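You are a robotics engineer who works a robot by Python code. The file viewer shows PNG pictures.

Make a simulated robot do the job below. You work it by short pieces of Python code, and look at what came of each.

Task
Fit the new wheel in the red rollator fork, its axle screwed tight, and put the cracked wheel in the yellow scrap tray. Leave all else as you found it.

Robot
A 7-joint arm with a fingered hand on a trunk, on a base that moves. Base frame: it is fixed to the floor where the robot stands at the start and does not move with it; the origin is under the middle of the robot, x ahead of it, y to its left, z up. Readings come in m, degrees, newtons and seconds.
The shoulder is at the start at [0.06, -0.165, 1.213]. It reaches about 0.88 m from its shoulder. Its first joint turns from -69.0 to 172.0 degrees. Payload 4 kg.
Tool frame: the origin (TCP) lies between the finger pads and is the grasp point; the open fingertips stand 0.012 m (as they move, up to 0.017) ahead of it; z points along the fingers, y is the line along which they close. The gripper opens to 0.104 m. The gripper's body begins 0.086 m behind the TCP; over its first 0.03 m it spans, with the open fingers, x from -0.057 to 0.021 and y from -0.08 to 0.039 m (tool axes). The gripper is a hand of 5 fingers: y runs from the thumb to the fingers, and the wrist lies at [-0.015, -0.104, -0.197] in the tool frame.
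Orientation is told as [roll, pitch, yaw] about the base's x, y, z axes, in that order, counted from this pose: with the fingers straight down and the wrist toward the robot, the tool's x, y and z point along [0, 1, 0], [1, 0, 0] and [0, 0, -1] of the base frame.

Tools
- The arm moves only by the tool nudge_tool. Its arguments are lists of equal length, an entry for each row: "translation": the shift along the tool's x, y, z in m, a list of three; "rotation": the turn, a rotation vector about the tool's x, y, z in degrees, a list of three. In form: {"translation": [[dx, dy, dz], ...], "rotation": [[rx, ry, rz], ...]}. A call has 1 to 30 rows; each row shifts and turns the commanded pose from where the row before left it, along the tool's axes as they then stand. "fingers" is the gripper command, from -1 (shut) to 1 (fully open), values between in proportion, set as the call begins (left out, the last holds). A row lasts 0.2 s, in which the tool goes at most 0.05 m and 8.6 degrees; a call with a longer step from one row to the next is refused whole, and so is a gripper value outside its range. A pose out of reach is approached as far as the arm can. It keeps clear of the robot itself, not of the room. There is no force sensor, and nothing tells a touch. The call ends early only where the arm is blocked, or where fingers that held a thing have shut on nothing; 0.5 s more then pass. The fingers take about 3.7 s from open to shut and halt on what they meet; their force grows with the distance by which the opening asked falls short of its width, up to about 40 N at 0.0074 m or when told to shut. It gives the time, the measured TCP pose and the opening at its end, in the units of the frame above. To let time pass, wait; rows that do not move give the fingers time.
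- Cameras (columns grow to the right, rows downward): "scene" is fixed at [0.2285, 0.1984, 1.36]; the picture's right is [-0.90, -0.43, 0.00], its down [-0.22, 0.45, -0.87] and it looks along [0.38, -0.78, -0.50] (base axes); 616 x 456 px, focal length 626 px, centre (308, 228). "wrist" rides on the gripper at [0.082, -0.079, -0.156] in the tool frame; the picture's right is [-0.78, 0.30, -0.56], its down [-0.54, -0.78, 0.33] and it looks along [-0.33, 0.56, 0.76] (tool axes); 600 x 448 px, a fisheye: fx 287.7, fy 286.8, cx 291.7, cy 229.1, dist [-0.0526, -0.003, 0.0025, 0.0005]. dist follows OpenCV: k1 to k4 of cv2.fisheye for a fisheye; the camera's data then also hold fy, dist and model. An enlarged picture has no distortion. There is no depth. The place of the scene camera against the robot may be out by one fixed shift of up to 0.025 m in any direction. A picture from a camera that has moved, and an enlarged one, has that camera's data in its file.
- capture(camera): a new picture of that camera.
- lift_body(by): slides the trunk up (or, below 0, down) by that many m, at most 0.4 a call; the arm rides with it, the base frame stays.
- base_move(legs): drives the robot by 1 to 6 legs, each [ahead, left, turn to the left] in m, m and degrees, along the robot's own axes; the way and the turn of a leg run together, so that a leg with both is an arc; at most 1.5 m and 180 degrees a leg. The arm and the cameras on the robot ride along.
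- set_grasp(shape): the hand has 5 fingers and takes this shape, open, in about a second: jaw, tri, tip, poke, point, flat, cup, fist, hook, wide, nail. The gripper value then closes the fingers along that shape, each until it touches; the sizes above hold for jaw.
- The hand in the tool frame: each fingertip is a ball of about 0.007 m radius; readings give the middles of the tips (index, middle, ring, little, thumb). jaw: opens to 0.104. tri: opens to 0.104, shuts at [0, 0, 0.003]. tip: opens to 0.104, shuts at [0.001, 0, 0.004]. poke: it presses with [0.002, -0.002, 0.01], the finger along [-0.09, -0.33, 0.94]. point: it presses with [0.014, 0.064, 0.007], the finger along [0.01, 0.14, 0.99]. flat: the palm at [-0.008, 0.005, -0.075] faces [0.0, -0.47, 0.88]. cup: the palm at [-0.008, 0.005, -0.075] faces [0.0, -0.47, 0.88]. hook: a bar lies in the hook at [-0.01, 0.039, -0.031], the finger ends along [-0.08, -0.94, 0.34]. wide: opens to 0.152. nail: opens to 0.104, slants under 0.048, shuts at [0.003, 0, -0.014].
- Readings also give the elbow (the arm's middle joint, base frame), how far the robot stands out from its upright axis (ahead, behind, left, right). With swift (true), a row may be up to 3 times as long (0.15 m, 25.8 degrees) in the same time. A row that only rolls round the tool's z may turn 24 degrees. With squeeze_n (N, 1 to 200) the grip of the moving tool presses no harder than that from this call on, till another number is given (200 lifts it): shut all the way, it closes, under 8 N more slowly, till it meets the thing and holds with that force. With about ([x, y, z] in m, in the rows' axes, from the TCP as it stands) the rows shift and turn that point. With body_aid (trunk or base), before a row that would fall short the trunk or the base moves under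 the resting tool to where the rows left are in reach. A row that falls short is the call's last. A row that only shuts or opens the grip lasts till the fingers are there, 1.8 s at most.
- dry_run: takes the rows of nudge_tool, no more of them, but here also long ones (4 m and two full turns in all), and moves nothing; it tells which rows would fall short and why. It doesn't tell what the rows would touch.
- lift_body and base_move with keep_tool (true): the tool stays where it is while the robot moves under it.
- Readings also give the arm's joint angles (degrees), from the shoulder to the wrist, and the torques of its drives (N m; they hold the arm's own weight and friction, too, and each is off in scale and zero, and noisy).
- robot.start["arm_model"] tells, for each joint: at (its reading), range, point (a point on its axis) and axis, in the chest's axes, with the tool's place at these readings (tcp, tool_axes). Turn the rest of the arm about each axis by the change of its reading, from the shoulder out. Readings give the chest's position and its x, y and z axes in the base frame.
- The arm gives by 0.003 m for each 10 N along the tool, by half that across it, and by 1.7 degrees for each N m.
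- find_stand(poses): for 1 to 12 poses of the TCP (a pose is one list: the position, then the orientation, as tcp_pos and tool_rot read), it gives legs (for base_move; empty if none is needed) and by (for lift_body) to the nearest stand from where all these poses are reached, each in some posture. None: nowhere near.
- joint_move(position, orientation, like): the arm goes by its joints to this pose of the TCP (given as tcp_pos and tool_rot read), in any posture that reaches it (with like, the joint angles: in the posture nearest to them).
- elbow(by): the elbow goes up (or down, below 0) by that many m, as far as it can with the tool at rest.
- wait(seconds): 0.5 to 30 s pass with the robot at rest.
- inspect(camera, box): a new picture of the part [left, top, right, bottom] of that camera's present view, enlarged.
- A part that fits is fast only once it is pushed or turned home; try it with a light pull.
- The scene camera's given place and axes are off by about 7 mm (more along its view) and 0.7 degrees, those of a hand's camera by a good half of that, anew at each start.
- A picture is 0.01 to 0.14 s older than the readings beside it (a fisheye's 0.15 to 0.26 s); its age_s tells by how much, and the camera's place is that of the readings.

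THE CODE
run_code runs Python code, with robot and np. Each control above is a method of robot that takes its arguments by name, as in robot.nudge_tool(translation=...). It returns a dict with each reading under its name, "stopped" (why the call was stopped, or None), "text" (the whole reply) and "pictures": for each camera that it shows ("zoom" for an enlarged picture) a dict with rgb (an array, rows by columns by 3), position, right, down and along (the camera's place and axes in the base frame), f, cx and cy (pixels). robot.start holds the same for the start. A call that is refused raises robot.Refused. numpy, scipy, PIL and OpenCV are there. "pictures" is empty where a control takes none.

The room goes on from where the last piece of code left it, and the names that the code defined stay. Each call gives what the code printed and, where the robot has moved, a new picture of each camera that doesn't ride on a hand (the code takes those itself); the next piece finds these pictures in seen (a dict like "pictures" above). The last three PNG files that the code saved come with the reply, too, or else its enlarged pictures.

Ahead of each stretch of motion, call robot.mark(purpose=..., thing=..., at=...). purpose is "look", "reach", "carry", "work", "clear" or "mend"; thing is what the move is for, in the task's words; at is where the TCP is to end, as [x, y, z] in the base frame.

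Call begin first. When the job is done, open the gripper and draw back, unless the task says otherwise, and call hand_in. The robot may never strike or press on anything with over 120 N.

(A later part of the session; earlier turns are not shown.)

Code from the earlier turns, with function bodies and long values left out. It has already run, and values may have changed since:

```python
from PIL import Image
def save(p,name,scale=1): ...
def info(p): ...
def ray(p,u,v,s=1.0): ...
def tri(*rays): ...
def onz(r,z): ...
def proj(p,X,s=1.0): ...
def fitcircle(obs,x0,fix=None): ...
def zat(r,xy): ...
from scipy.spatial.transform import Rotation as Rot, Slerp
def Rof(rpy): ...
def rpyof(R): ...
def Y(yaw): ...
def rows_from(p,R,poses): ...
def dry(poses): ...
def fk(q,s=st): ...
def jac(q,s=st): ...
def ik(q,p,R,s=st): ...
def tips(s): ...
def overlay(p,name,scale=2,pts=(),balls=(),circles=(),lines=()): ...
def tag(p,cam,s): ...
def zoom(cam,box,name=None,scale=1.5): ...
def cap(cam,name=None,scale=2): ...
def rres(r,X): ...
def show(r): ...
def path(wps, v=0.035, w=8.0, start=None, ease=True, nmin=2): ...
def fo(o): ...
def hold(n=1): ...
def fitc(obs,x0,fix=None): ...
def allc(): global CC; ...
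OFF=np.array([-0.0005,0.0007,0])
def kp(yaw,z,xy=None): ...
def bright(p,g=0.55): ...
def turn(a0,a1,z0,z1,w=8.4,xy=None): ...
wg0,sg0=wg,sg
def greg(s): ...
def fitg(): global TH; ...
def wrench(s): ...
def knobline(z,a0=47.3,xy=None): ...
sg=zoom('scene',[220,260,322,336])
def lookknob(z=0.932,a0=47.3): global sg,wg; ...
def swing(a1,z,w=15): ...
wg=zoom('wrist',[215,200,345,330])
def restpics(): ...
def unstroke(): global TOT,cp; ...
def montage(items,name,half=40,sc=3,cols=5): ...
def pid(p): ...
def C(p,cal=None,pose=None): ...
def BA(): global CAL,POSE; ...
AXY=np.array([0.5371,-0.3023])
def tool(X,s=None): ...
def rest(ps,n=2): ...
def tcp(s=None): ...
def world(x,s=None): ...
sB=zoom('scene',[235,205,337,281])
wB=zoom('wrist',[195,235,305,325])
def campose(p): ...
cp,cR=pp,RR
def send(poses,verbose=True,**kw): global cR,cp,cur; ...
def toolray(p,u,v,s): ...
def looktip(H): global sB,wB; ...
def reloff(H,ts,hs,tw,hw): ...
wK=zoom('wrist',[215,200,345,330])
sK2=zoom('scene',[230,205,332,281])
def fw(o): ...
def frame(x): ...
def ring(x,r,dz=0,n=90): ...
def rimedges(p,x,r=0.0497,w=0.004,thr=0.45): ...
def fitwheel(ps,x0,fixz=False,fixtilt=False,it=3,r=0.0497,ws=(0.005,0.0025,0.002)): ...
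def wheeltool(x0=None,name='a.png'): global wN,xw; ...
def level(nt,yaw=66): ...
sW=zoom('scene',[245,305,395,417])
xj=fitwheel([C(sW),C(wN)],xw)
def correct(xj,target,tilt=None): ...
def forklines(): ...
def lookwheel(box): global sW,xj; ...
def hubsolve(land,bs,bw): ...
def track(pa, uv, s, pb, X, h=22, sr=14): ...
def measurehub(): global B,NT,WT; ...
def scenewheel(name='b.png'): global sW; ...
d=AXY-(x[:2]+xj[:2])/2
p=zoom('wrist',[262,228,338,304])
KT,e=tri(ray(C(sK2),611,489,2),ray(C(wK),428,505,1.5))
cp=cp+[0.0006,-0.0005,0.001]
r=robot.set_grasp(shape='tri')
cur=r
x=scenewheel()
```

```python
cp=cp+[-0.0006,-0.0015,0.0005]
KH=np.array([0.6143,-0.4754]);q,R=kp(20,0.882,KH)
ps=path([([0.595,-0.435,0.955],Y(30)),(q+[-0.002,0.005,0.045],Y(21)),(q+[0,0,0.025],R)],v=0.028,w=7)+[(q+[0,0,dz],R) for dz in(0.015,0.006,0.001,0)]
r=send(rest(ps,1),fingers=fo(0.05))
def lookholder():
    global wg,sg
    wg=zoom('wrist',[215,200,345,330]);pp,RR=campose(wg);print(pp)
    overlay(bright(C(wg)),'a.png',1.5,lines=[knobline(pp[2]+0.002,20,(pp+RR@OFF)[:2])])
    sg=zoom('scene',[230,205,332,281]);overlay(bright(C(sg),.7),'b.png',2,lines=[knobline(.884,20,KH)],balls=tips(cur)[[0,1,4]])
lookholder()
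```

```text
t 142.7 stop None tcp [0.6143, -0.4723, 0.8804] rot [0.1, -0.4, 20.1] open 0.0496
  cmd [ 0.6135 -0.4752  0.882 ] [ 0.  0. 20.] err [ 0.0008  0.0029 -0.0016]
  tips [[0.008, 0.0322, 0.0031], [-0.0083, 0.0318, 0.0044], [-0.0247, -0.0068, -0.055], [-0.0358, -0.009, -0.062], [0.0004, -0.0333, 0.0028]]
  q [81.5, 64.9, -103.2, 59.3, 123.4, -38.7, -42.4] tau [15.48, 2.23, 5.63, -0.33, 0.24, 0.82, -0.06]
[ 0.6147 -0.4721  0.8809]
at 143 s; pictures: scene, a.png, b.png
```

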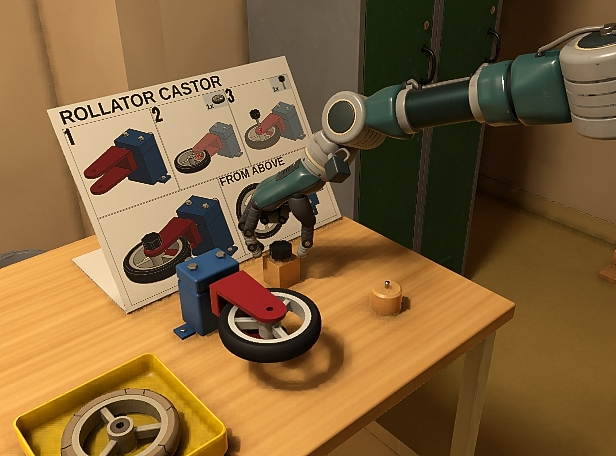

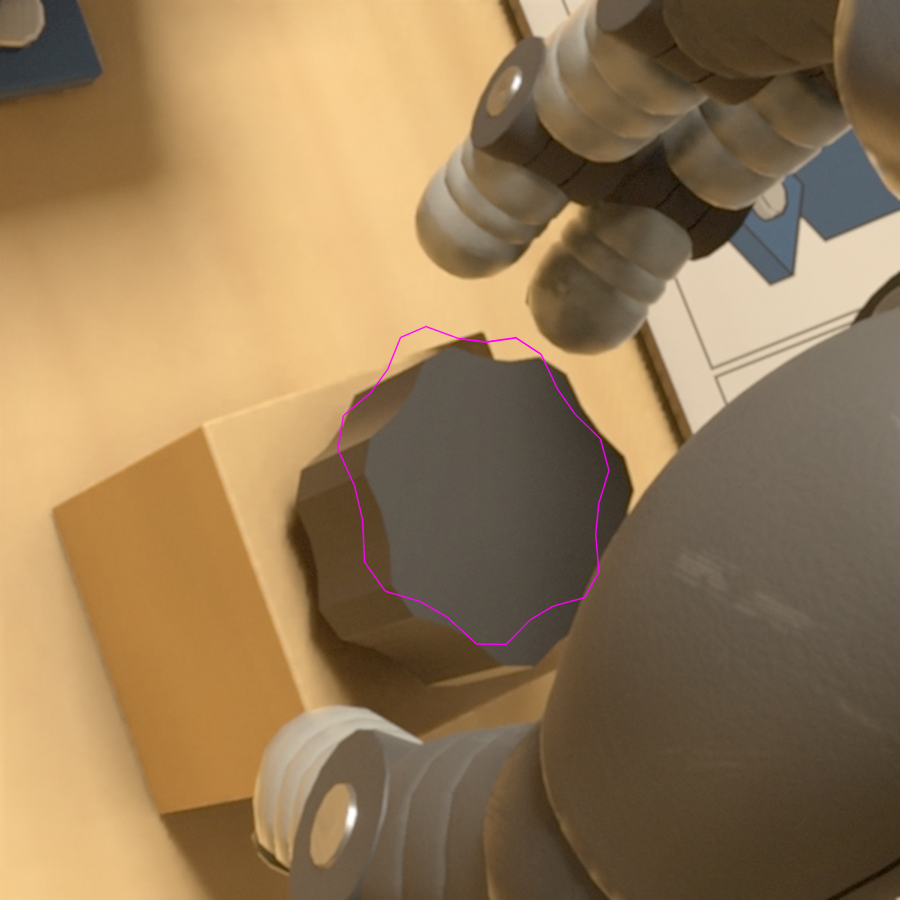

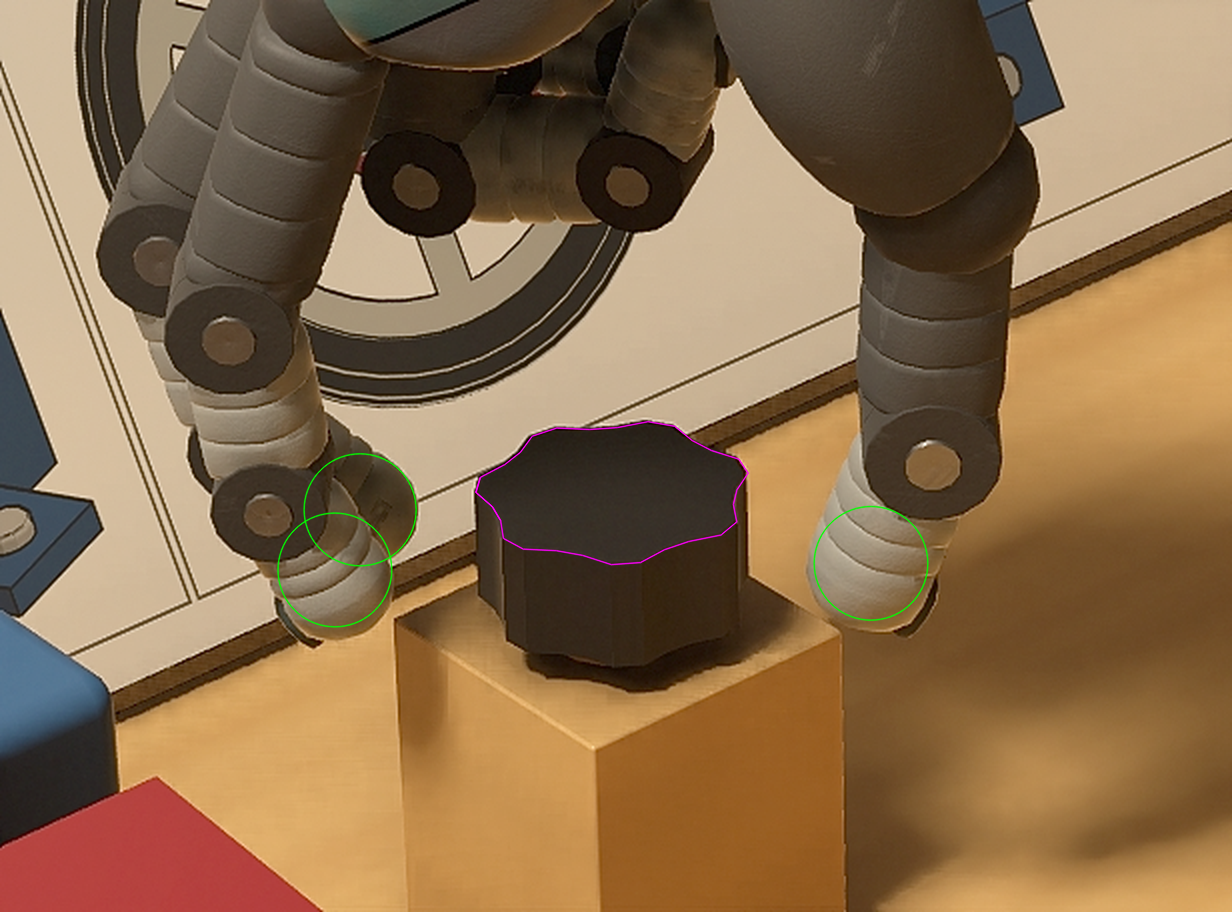

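```python
cp=cp+[0.0003,0.0029,-0.0012]
r=send([(q,R)]*8,fingers=-1,squeeze_n=10)
lookholder()
Image.open('a.png').save('c.png')
if 0.02<r['opening']<0.034:
    R=Y(130);tg=np.r_[AXY,0.912+0.018+0.0605]-R@np.array([-0.001,0.001,0])
    robot.mark(purpose='carry',thing='axle (into the fork)',at=(tg-[0,0,0.055]).tolist())
    c0=cp.copy()
    ps=[(c0+[0,0,dz],cR) for dz in(0.003,0.01,0.02,0.032,0.046,0.062,0.08)]
    ps+=path([([0.605,-0.46,0.985],Y(27)),([0.575,-0.40,1.0],Y(55)),(tg+[0.004,-0.012,0.008],Y(115)),(tg,R)],v=0.025,start=ps[-1])
    r=send(rest(ps,2))
    looktip(np.r_[AXY,0.912])
```

```text
t 144.8 stop None tcp [0.6118, -0.4749, 0.8825] rot [0.1, -0.4, 20.1] open 0.0264
  cmd [ 0.6135 -0.4752  0.882 ] [ 0.  0. 20.] err [-0.0017  0.0003  0.0005]
  tips [[0.0084, 0.0195, 0.0036], [-0.0092, 0.0192, 0.0043], [-0.0234, -0.0079, -0.0623], [-0.0358, -0.008, -0.0687], [-0.0002, -0.0238, 0.003]]
  q [81.4, 65.1, -102.9, 58.9, 123.6, -39.1, -42.9] tau [15.45, 2.42, 5.81, -0.16, 0.34, 0.59, -0.09]
[ 0.6131 -0.4756  0.8813]
t 149.9 stop None tcp [0.537, -0.3049, 0.9898] rot [-0.3, -0.1, 129.7] open 0.026
  cmd [ 0.537  -0.3037  0.9905] [  0.   0. 130.] err [ 0.     -0.0012 -0.0007]
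  tips [[0.0092, 0.0187, 0.004], [-0.0076, 0.0204, 0.0038], [-0.0245, -0.0051, -0.0658], [-0.0363, -0.0058, -0.0711], [-0.0002, -0.0226, 0.003]]
  q [91.1, 50.2, -96.6, 61.3, 126.2, -102.5, -116.3] tau [19.22, -1.04, 5.59, -0.3, 0.78, -0.1, -0.06]
pic pose [ 0.5347 -0.3043  0.9905] [ -0.1288  -0.1256 129.6075]
at 150 s; pictures: scene, c.png, a.png, b.png
```

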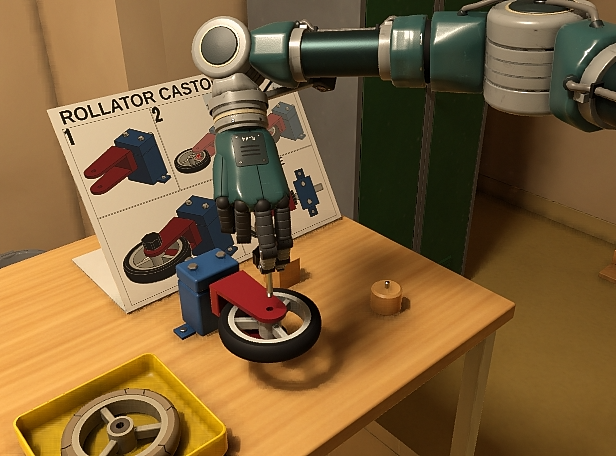

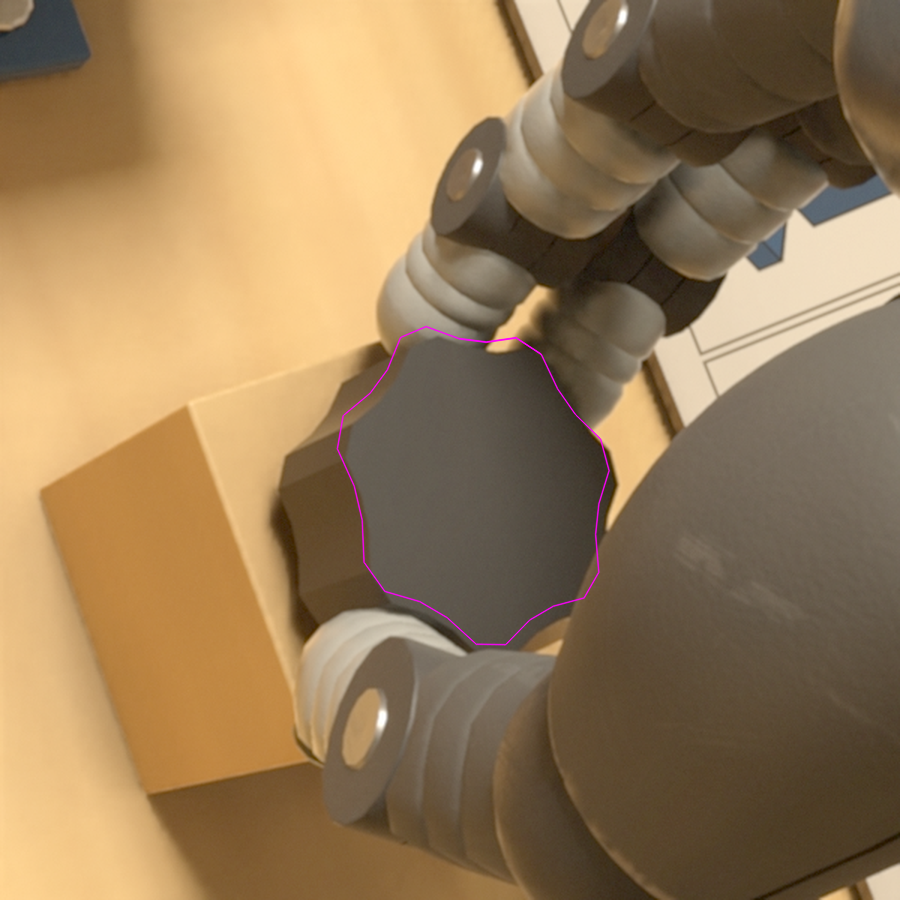

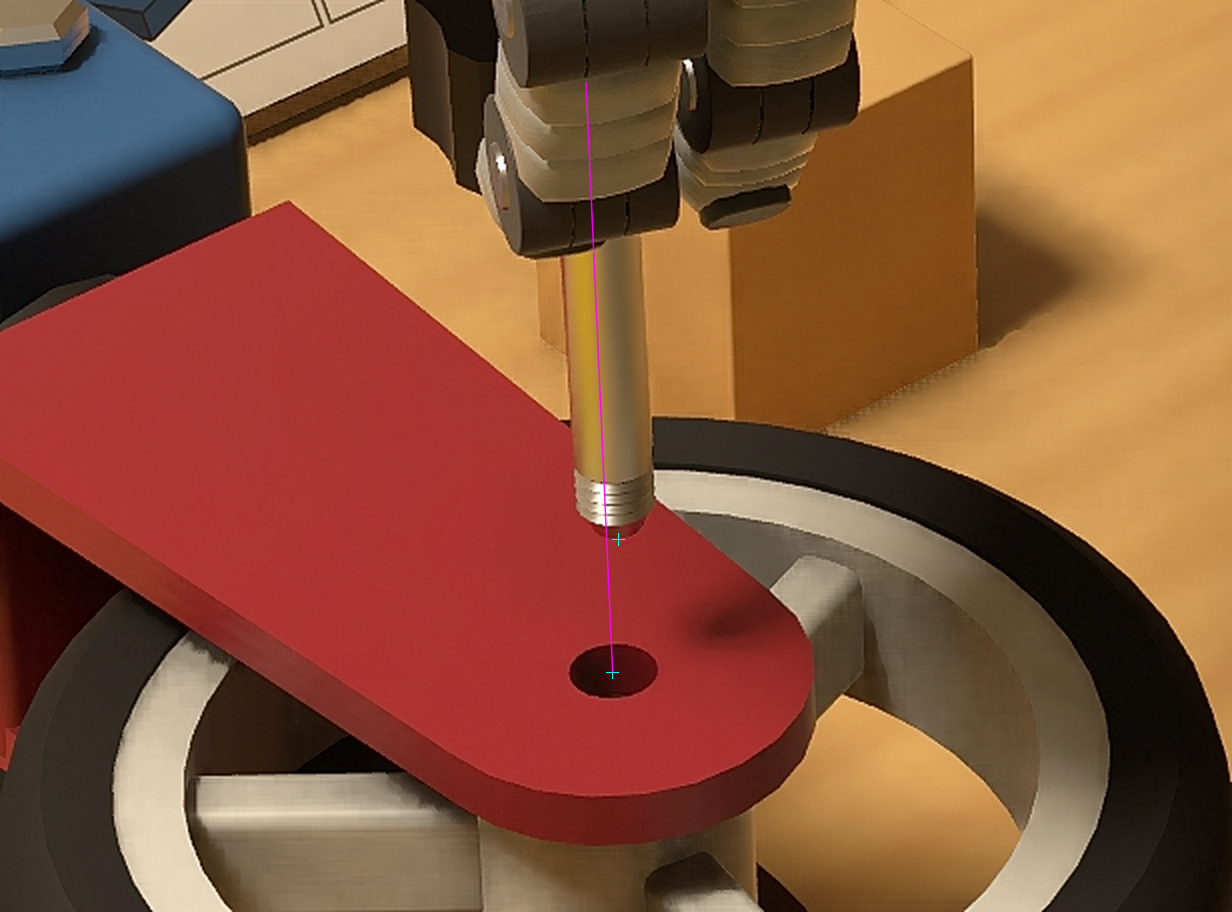

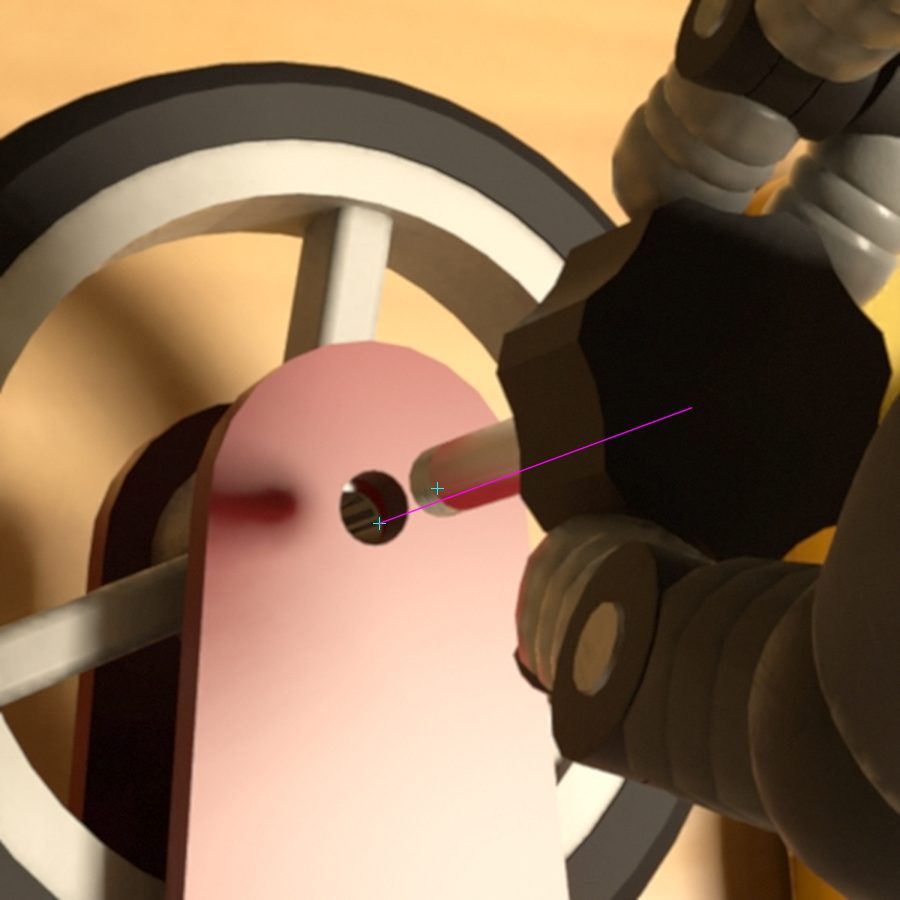

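```python
H=np.r_[AXY,0.912]
d=reloff(H,(616,505),(613,671),(441,481),(374,508))
Hw=onz(ray(C(wB),374,508,1.5),H[2])
kc,e=fitc([(wB,1.5,[(672,201),(800,215),(885,352),(740,558),(615,474),(584,318)])],[*AXY,0.912+d[2]+0.0604,0.017],fix={2:0.912+d[2]+0.0604})
print('knob top',kc[:3]-Hw,kc[3],e)
a=ray(C(sB),603,255,2)[1];b=ray(C(sB),615,490,2)[1];n1=np.cross(a,b);n1/=np.linalg.norm(n1);print('lean across scene view',np.degrees(np.arcsin(n1[2])),n1)
xw=fitwheel([C(wB)],[*Hw[:2],0.9004,0,0],fixz=True,fixtilt=True);print('wheel off',xw[:2]-Hw[:2])
```

```text
Hs [ 0.5371 -0.3025  0.912 ] Hw [ 0.5353 -0.3021  0.912 ] tip-hole [-0.0004 -0.001   0.0199] [0.0002, 0.0002]
knob top [ 0.0003 -0.0004  0.0803] 0.016640370558734633 0.00019089199497753005
lean across scene view -0.3208946069592789 [ 0.8625  0.506  -0.0056]
wheel [ 0.5359 -0.3029  0.9004] tilt [0. 0.] n [39] inl 35 med 4e-05
wheel off [ 0.0006 -0.0008]
at 150 s; pictures: none, as the robot has not moved
```

```python
TIP=onz(toolray(wB,441,481,1.5),0.0583);print(TIP)
lean=np.array([0.0004,0.0004,0.0604]);E=Rot.from_rotvec(np.cross(lean/np.linalg.norm(lean),[0,0,1])).as_matrix();Rn=E@cR
q=cp+cR@TIP-Rn@TIP+[0.0006,0.0008,0]
r=send(rest([(q-[0,0,dz],Rn) for dz in(0.003,0.009,0.013,0.0145)],2))
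looktip(H)
```

```text
[-0.0009  0.0005  0.0583]
t 151.3 stop None tcp [0.5369, -0.3027, 0.9763] rot [-0.7, -0.1, 130.0] open 0.026
  cmd [ 0.5372 -0.3033  0.976 ] [ -0.5  -0.  130. ] err [-0.0003  0.0006  0.0003]
  tips [[0.008, 0.0189, 0.0046], [-0.0094, 0.0205, 0.0034], [-0.0245, -0.0051, -0.0658], [-0.0363, -0.0058, -0.0711], [-0.0002, -0.0226, 0.003]]
  q [90.8, 50.0, -98.8, 61.2, 126.9, -100.6, -118.3] tau [18.68, 0.07, 5.95, -0.07, 0.66, -0.14, -0.08]
pic pose [ 0.536  -0.3047  0.9749] [ -0.7357   0.0184 130.0036]
at 151 s; pictures: scene, a.png, b.png
```

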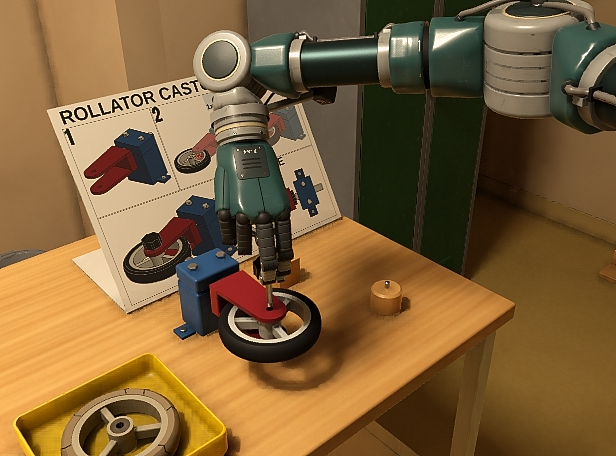

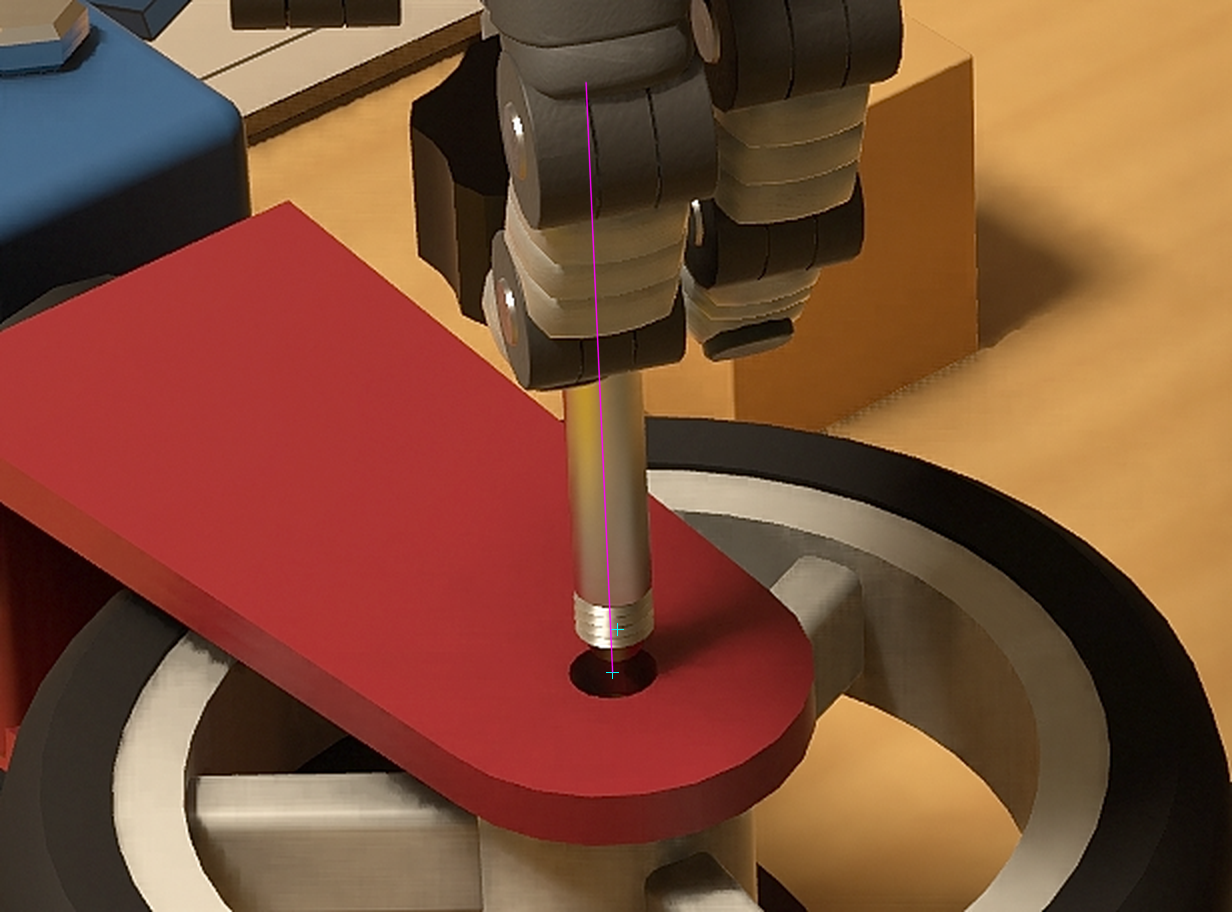

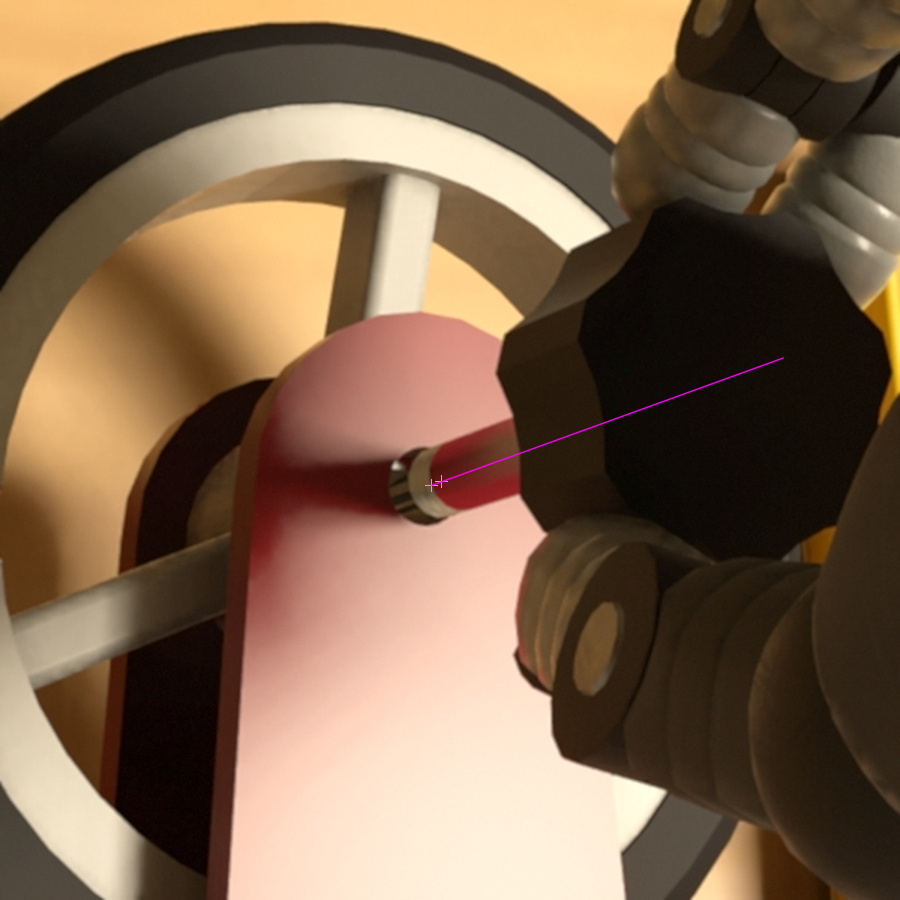

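```python
d=reloff(H,(614,628),(613,671),(441,481),(423,486))
c0=cp.copy()
robot.mark(purpose='work',thing='axle (push through fork and hub)',at=(c0-[0,0,0.04]).tolist())
r=send([(c0-[0,0,dz],cR) for dz in(0.002,0.005,0.008,0.011,0.014,0.016)]);F=wrench(r)
zz=(r['tcp_pos'][2]+campose(cap('wrist'))[0][2])/2;print(zz-cp[2])
if zz-cp[2]<0.002 and F[2]>-4:
    r=send(rest([(c0-[0,0,dz],cR) for dz in(0.019,0.024,0.029,0.034,0.037,0.039,0.0405)],1));F=wrench(r)
pp=campose(cap('wrist'))[0];print(pp)
lookknob(0.938,130)
x=scenewheel('c.png')
```

```text
Hs [ 0.5371 -0.3025  0.912 ] Hw [ 0.5368 -0.3033  0.912 ] tip-hole [ 0.     -0.0004  0.0051] [0.0001, 0.0001]
t 152.8 stop None tcp [0.5363, -0.305, 0.9603] rot [-0.7, -0.1, 130.1] open 0.0261
  cmd [ 0.5372 -0.3033  0.96  ] [ -0.5  -0.  130. ] err [-0.0009 -0.0017  0.0003]
  tips [[0.008, 0.0189, 0.0046], [-0.0094, 0.0205, 0.0034], [-0.0245, -0.0051, -0.0658], [-0.0363, -0.0058, -0.0711], [-0.0002, -0.0226, 0.003]]
  q [89.1, 49.6, -98.7, 60.3, 126.4, -99.6, -119.5] tau [18.87, 0.39, 5.9, -0.33, 0.51, 0.0, -0.15]
dtau [ 0.31  0.54 -0.02 -0.37 -0.13  0.14 -0.07] F on world [ 0.2 -1.1 -0. ] tool [ 0.6 -1.   0. ] M [ 0.13 -0.15 -0.05] sd [2.4  0.66 0.71 0.16 0.5  0.17]
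0.0006905416747378101
t 154.5 stop None tcp [0.5367, -0.3037, 0.9359] rot [-0.7, -0.1, 130.0] open 0.0284
  cmd [ 0.5372 -0.3033  0.9355] [ -0.5  -0.  130. ] err [-0.0005 -0.0004  0.0004]
  tips [[0.0087, 0.0188, 0.0034], [-0.0084, 0.0198, 0.0041], [-0.0245, -0.0051, -0.0658], [-0.0363, -0.0058, -0.0711], [0.0004, -0.0216, 0.0016]]
  q [86.2, 49.0, -98.3, 59.2, 125.6, -97.8, -121.0] tau [18.56, 0.18, 6.07, -0.07, 0.3, 0.24, -0.06]
dtau [-0.05 -0.21  0.26 -0.18 -0.33  0.4   0.02] F on world [ 1.2  0.2 -0.4] tool [-1.1 -0.6  0.4] M [-0.3  -0.14 -0.02] sd [2.43 0.66 0.77 0.17 0.52 0.17]
[ 0.5366 -0.3029  0.9359]
wheel [ 0.5381 -0.3032  0.9004] tilt [0.24 0.05] n [90] inl 87 med 0.00011
off [ 0.981  -0.8597]
at 155 s; pictures: scene, a.png, b.png, c.png
```

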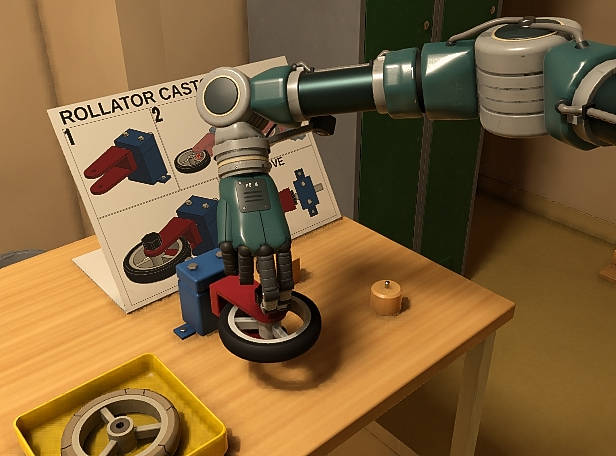

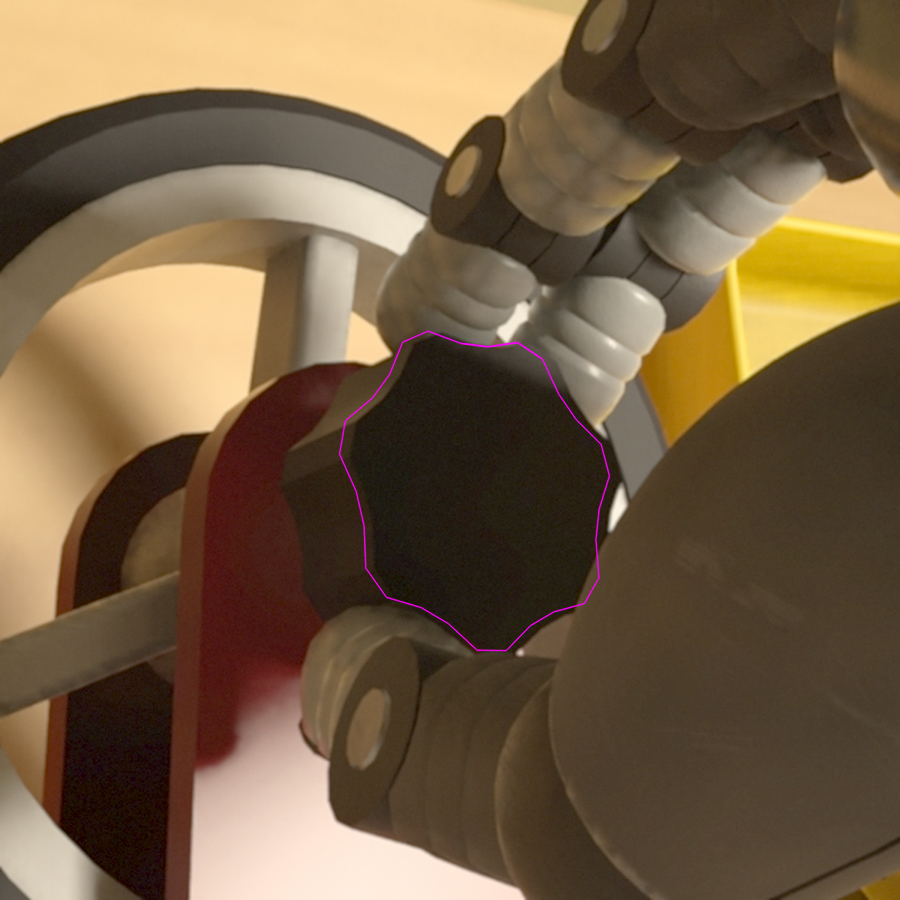

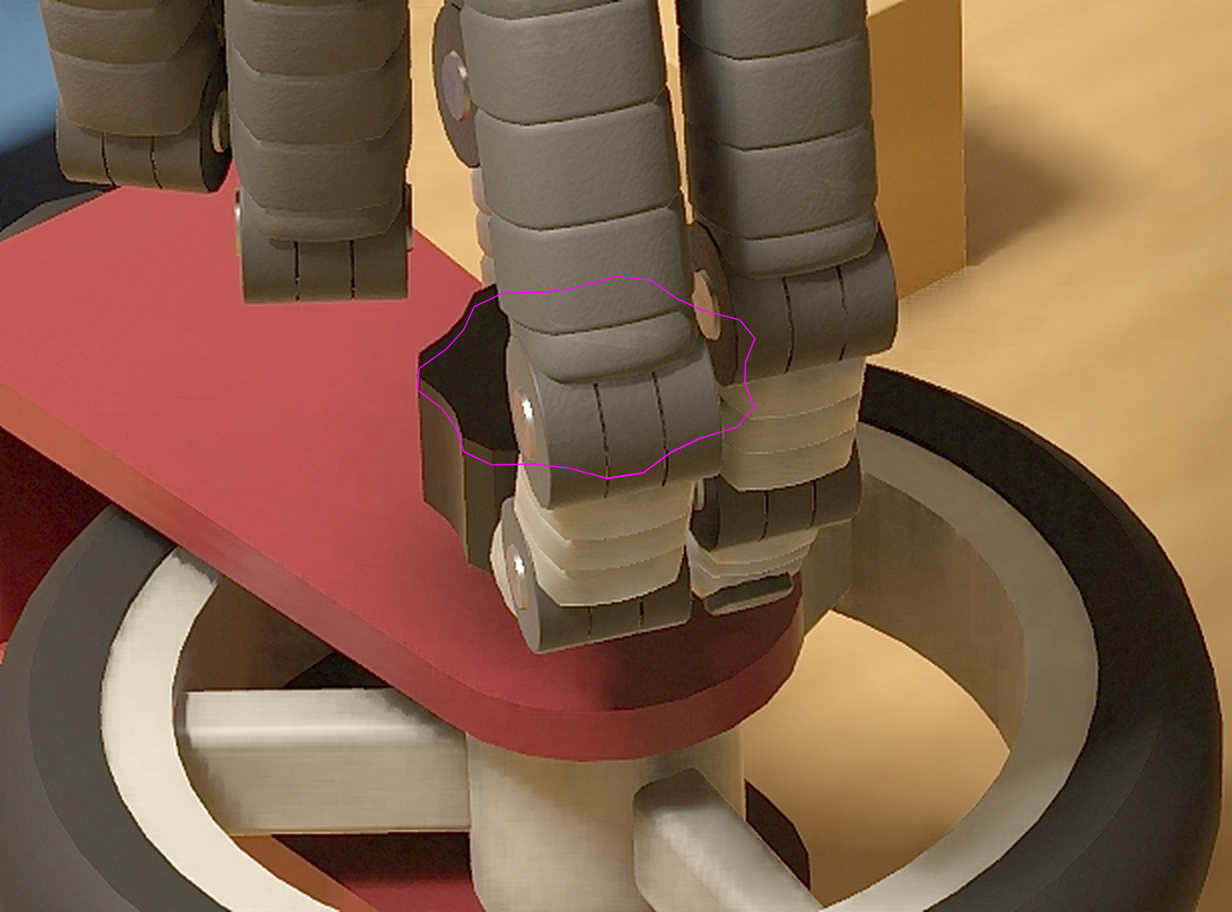

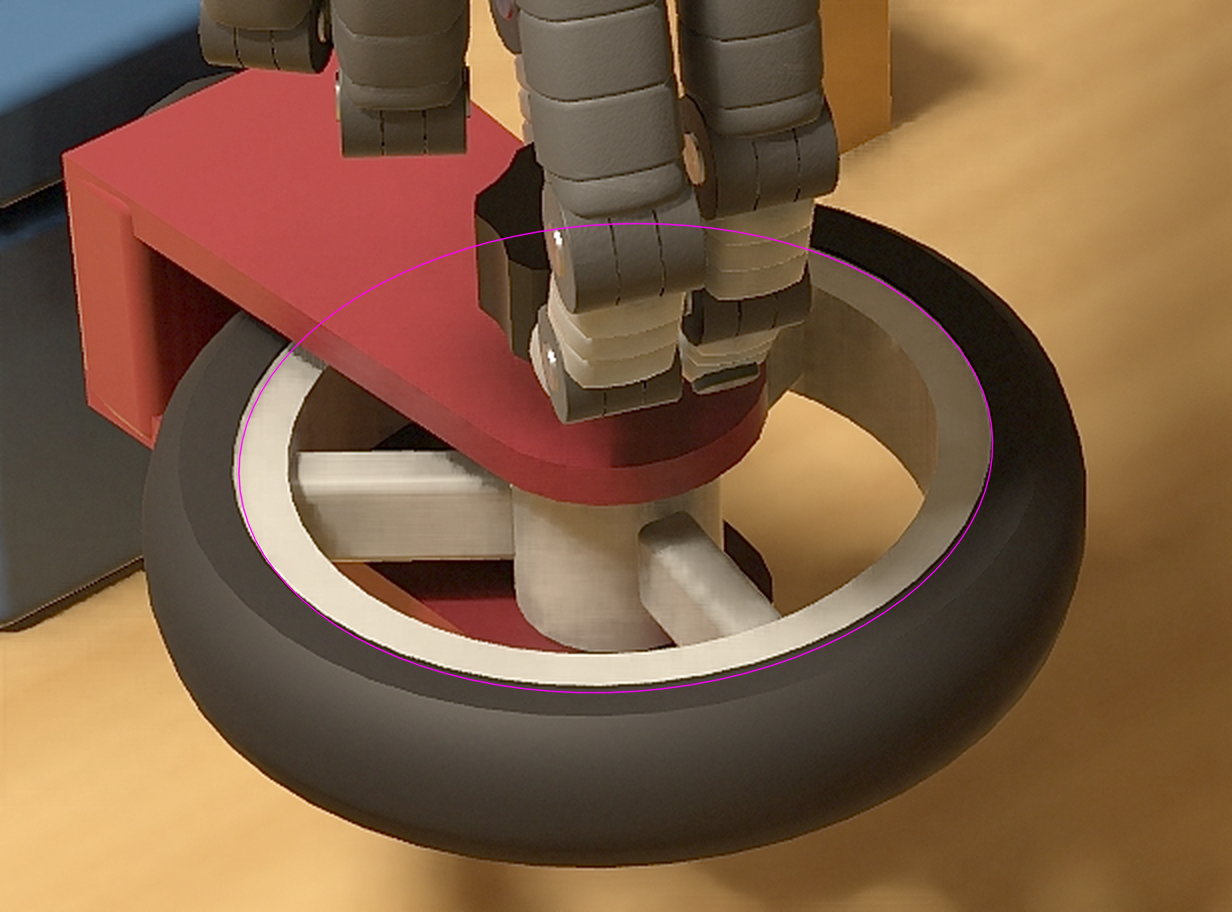

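```python
OFF=np.array([-0.0008,0.0005,0])
robot.mark(purpose='work',thing='axle knob (screw in)',at=kp(-127,0.9314)[0].tolist())
r=send([kp(130,0.934),kp(130,0.9325)]);wrench(r)
sg1=zoom('scene',[220,260,322,336]);overlay(bright(C(sg1)),'c.png',2,lines=[knobline(0.9376,130)])
r=send([kp(130-257*i/30,0.9325-0.0011*i/30) for i in range(1,31)]);wrench(r)
lookknob(0.9365,-127)
```

```text
t 155.0 stop None tcp [0.5366, -0.3033, 0.9329] rot [0.0, 0.0, 130.0] open 0.0285
  cmd [ 0.5368 -0.3032  0.9325] [  0.   0. 130.] err [-0.0002 -0.0001  0.0004]
  tips [[0.0087, 0.0188, 0.0034], [-0.008, 0.0206, 0.0037], [-0.0245, -0.0051, -0.0658], [-0.0363, -0.0058, -0.0711], [0.0004, -0.0216, 0.0016]]
  q [86.1, 48.6, -98.5, 59.2, 125.2, -97.8, -120.5] tau [17.75, -0.65, 5.7, -0.41, 0.35, 0.53, -0.18]
dtau [-0.93 -1.04 -0.1  -0.51 -0.27  0.69 -0.1 ] F on world [ 6.3 -0.1 -3.4] tool [-4.8 -4.2  3.4] M [0.08 0.81 0.24] sd [2.43 0.65 0.77 0.16 0.52 0.17]
t 161.4 stop None tcp [0.5374, -0.3022, 0.9329] rot [0.1, 0.2, -127.6] open 0.0268
  cmd [ 0.538  -0.3024  0.9314] [   0.    0. -127.] err [-0.0006  0.0002  0.0015]
  tips [[0.0087, 0.0188, 0.0034], [-0.0086, 0.0206, 0.004], [-0.0245, -0.0051, -0.0658], [-0.0363, -0.0058, -0.0711], [0.001, -0.0219, 0.0024]]
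  q [89.4, 42.3, -102.9, 79.6, 81.7, -112.4, 163.8] tau [17.42, -2.27, 5.88, 1.19, 0.6, -0.01, -0.19]
dtau [-1.49 -2.02 -0.14  1.07  0.79  0.45 -0.11] F on world [-0.   4.4 -2.9] tool [-2.7 -3.4  2.9] M [-0.25  0.21 -0.08] sd [1.79 0.86 0.72 0.21 0.38 0.15]
at 161 s; pictures: scene, c.png, a.png, b.png
```

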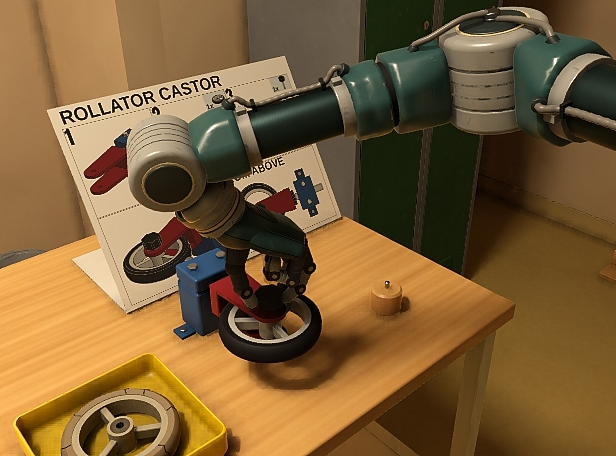

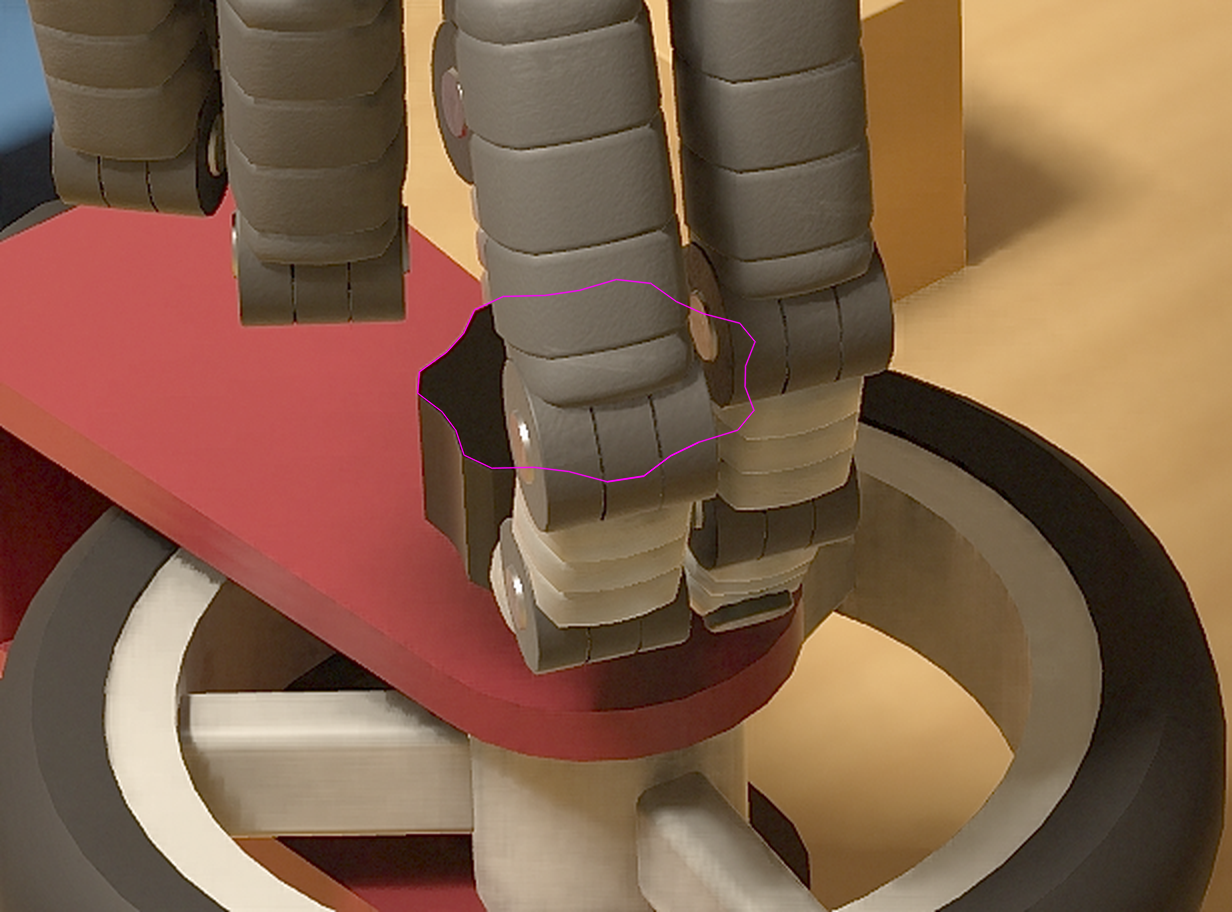

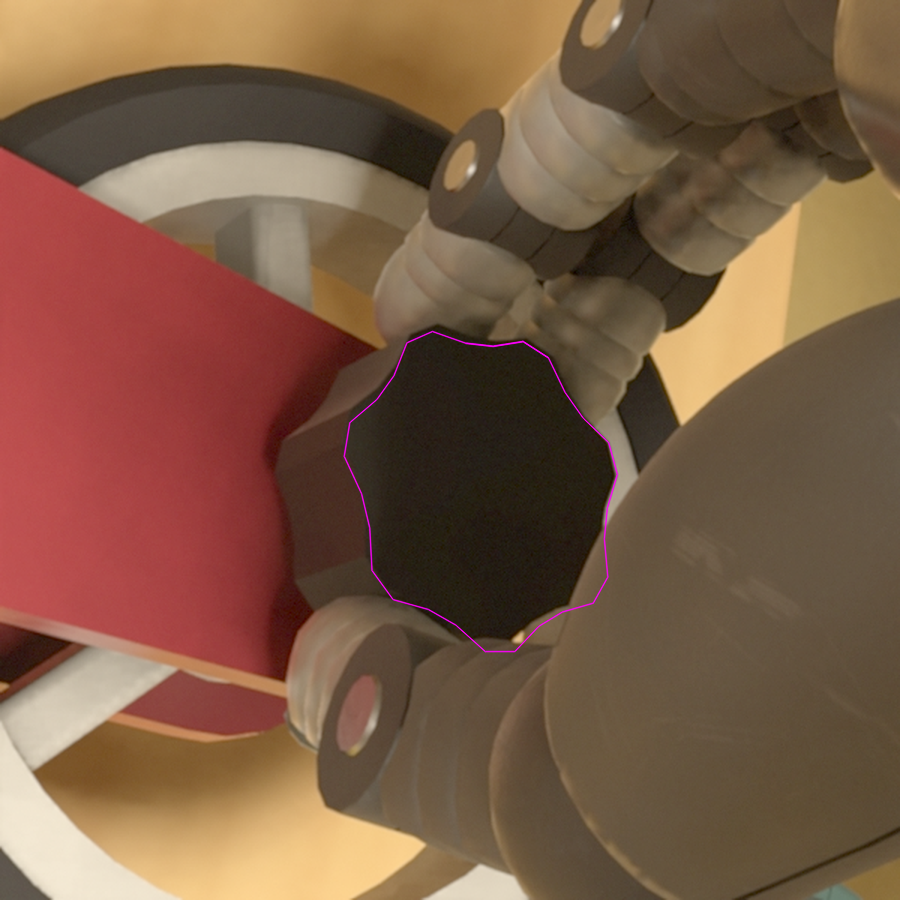

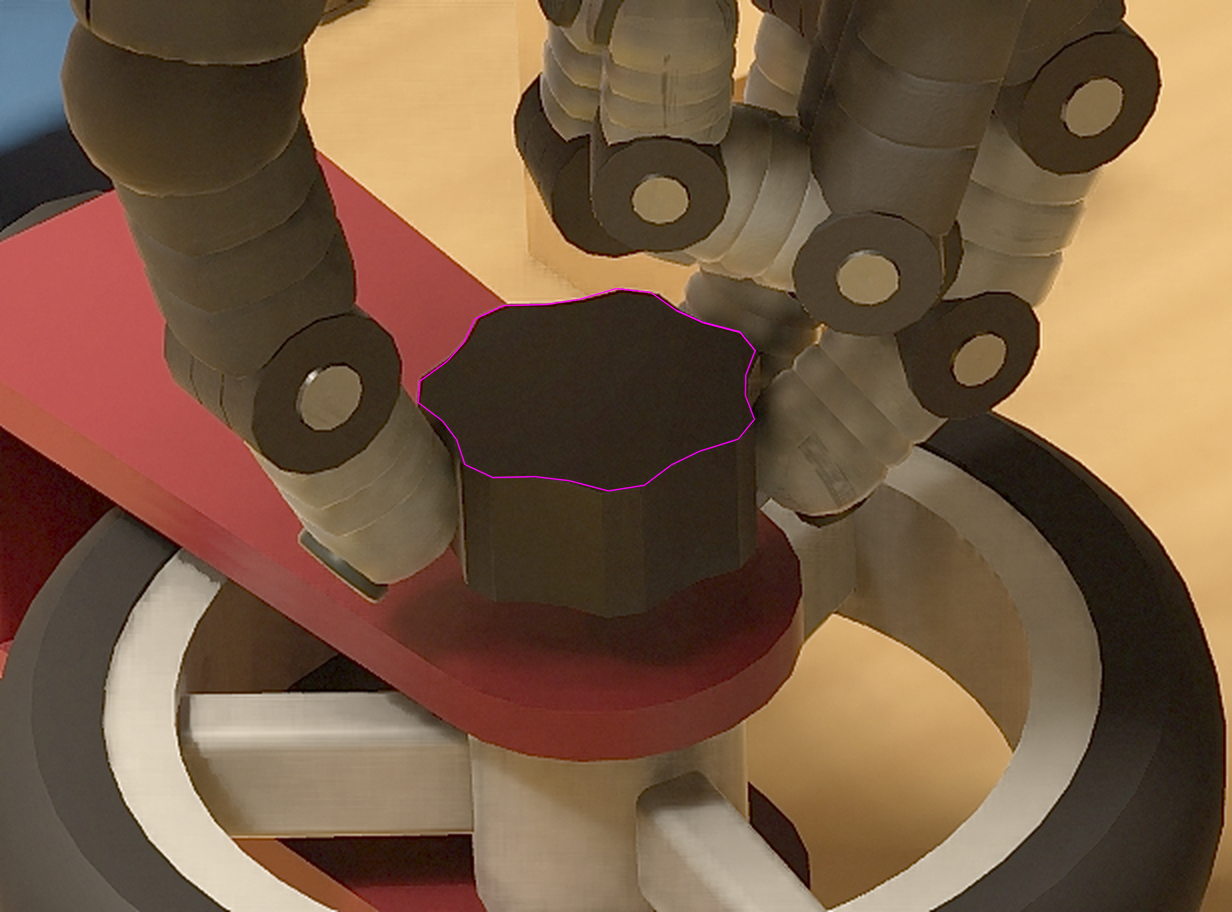

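```python
LEFT=1180
def instroke(a0=130,a1=-127):
    global LEFT,cp
    z=0.9290+LEFT/360*0.0015
    robot.mark(purpose='reach',thing='axle knob (grip anew for the next stroke)',at=kp(a0,z)[0].tolist())
    r=send(hold(1),fingers=fo(0.047),verbose=False)
    e=(tcp()+campose(cap('wrist'))[0])/2-cp;print('free err',e);cp=cp+0.6*e
    r=send(swing(a0,z),verbose=False)
    dz=(a0-a1)/360*0.0015
    robot.mark(purpose='work',thing='axle knob (screw in)',at=kp(a1,z-dz)[0].tolist())
    r=send(hold(1),fingers=-1,squeeze_n=10)
    n=int(np.ceil((a0-a1)/8.58))
    r=send([kp(a0+(a1-a0)*i/n,z-dz*i/n) for i in range(1,n+1)]);wrench(r)
    LEFT-=a0-a1;print('LEFT',LEFT);return r
for i in range(2):
    r=instroke()
    if abs(r['fingertips'][4][0])>0.004: break
lookknob(0.9315+LEFT/360*0.0015,-127)
overlay(bright(C(sg0),.45),'c.png',2,lines=[knobline(.9315)])
```

```text
free err [-0.0007  0.0003  0.0009]
t 169.1 stop None tcp [0.5365, -0.3027, 0.9351] rot [-0.3, 0.1, 129.9] open 0.0264
  cmd [ 0.5368 -0.3032  0.9339] [  0.   0. 130.] err [-0.0003  0.0005  0.0012]
  tips [[0.0093, 0.0203, 0.0036], [-0.0086, 0.0204, 0.0046], [-0.0249, -0.0064, -0.0608], [-0.0365, -0.0081, -0.0658], [-0.0002, -0.0232, 0.0032]]
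  q [89.3, 48.4, -104.2, 59.4, 128.8, -96.2, -121.7] tau [19.07, 1.05, 5.03, -0.65, 0.19, -0.01, -0.08]
t 175.5 stop None tcp [0.537, -0.3043, 0.9338] rot [0.3, 0.0, -127.5] open 0.0273
  cmd [ 0.538  -0.3024  0.9328] [   0.    0. -127.] err [-0.001  -0.0019  0.001 ]
  tips [[0.0086, 0.0186, 0.0047], [-0.0086, 0.0204, 0.0046], [-0.0244, -0.0042, -0.0643], [-0.0371, -0.006, -0.0702], [0.0012, -0.0215, 0.0033]]
  q [90.3, 42.1, -104.4, 79.6, 82.5, -111.8, 164.1] tau [19.21, -1.95, 6.88, 0.56, 0.33, -0.3, -0.14]
dtau [ 0.28 -1.58  0.89  0.53  0.52  0.16 -0.06] F on world [1.3 3.4 0.9] tool [-1.1 -3.5 -0.9] M [-0.09  0.35 -0.18] sd [1.79 0.86 0.73 0.21 0.38 0.15]
LEFT 923
free err [0.0006 0.0008 0.0014]
t 183.1 stop None tcp [0.5379, -0.3039, 0.9339] rot [-0.4, 0.0, 129.6] open 0.026
  cmd [ 0.5368 -0.3032  0.9328] [  0.   0. 130.] err [ 0.0011 -0.0007  0.0011]
  tips [[0.0093, 0.0196, 0.0054], [-0.0093, 0.0195, 0.0039], [-0.025, -0.0062, -0.0599], [-0.0357, -0.0065, -0.0658], [-0.0001, -0.022, 0.0028]]
  q [90.0, 48.4, -105.8, 59.3, 129.9, -95.4, -122.1] tau [19.22, 0.29, 5.1, -1.37, 0.14, 0.06, -0.13]
t 189.8 stop None tcp [0.5372, -0.3028, 0.9326] rot [0.2, 0.1, -127.6] open 0.0249
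  cmd [ 0.538  -0.3024  0.9318] [   0.    0. -127.] err [-0.0008 -0.0004  0.0008]
  tips [[0.009, 0.0189, 0.0057], [-0.0096, 0.0195, 0.0029], [-0.025, -0.0054, -0.0668], [-0.0366, -0.0053, -0.0704], [-0.0001, -0.022, 0.0028]]
  q [96.4, 40.6, -114.6, 79.8, 88.6, -106.4, 164.6] tau [19.35, -1.96, 6.29, -0.29, 0.07, -0.53, -0.14]
dtau [ 0.32 -0.83  0.57  0.33  0.26 -0.07 -0.06] F on world [0.4 1.9 1.1] tool [-0.8 -1.7 -1.1] M [-0.12  0.22 -0.06] sd [1.79 0.86 0.79 0.22 0.38 0.15]
LEFT 666
at 190 s; pictures: scene, a.png, b.png, c.png
```

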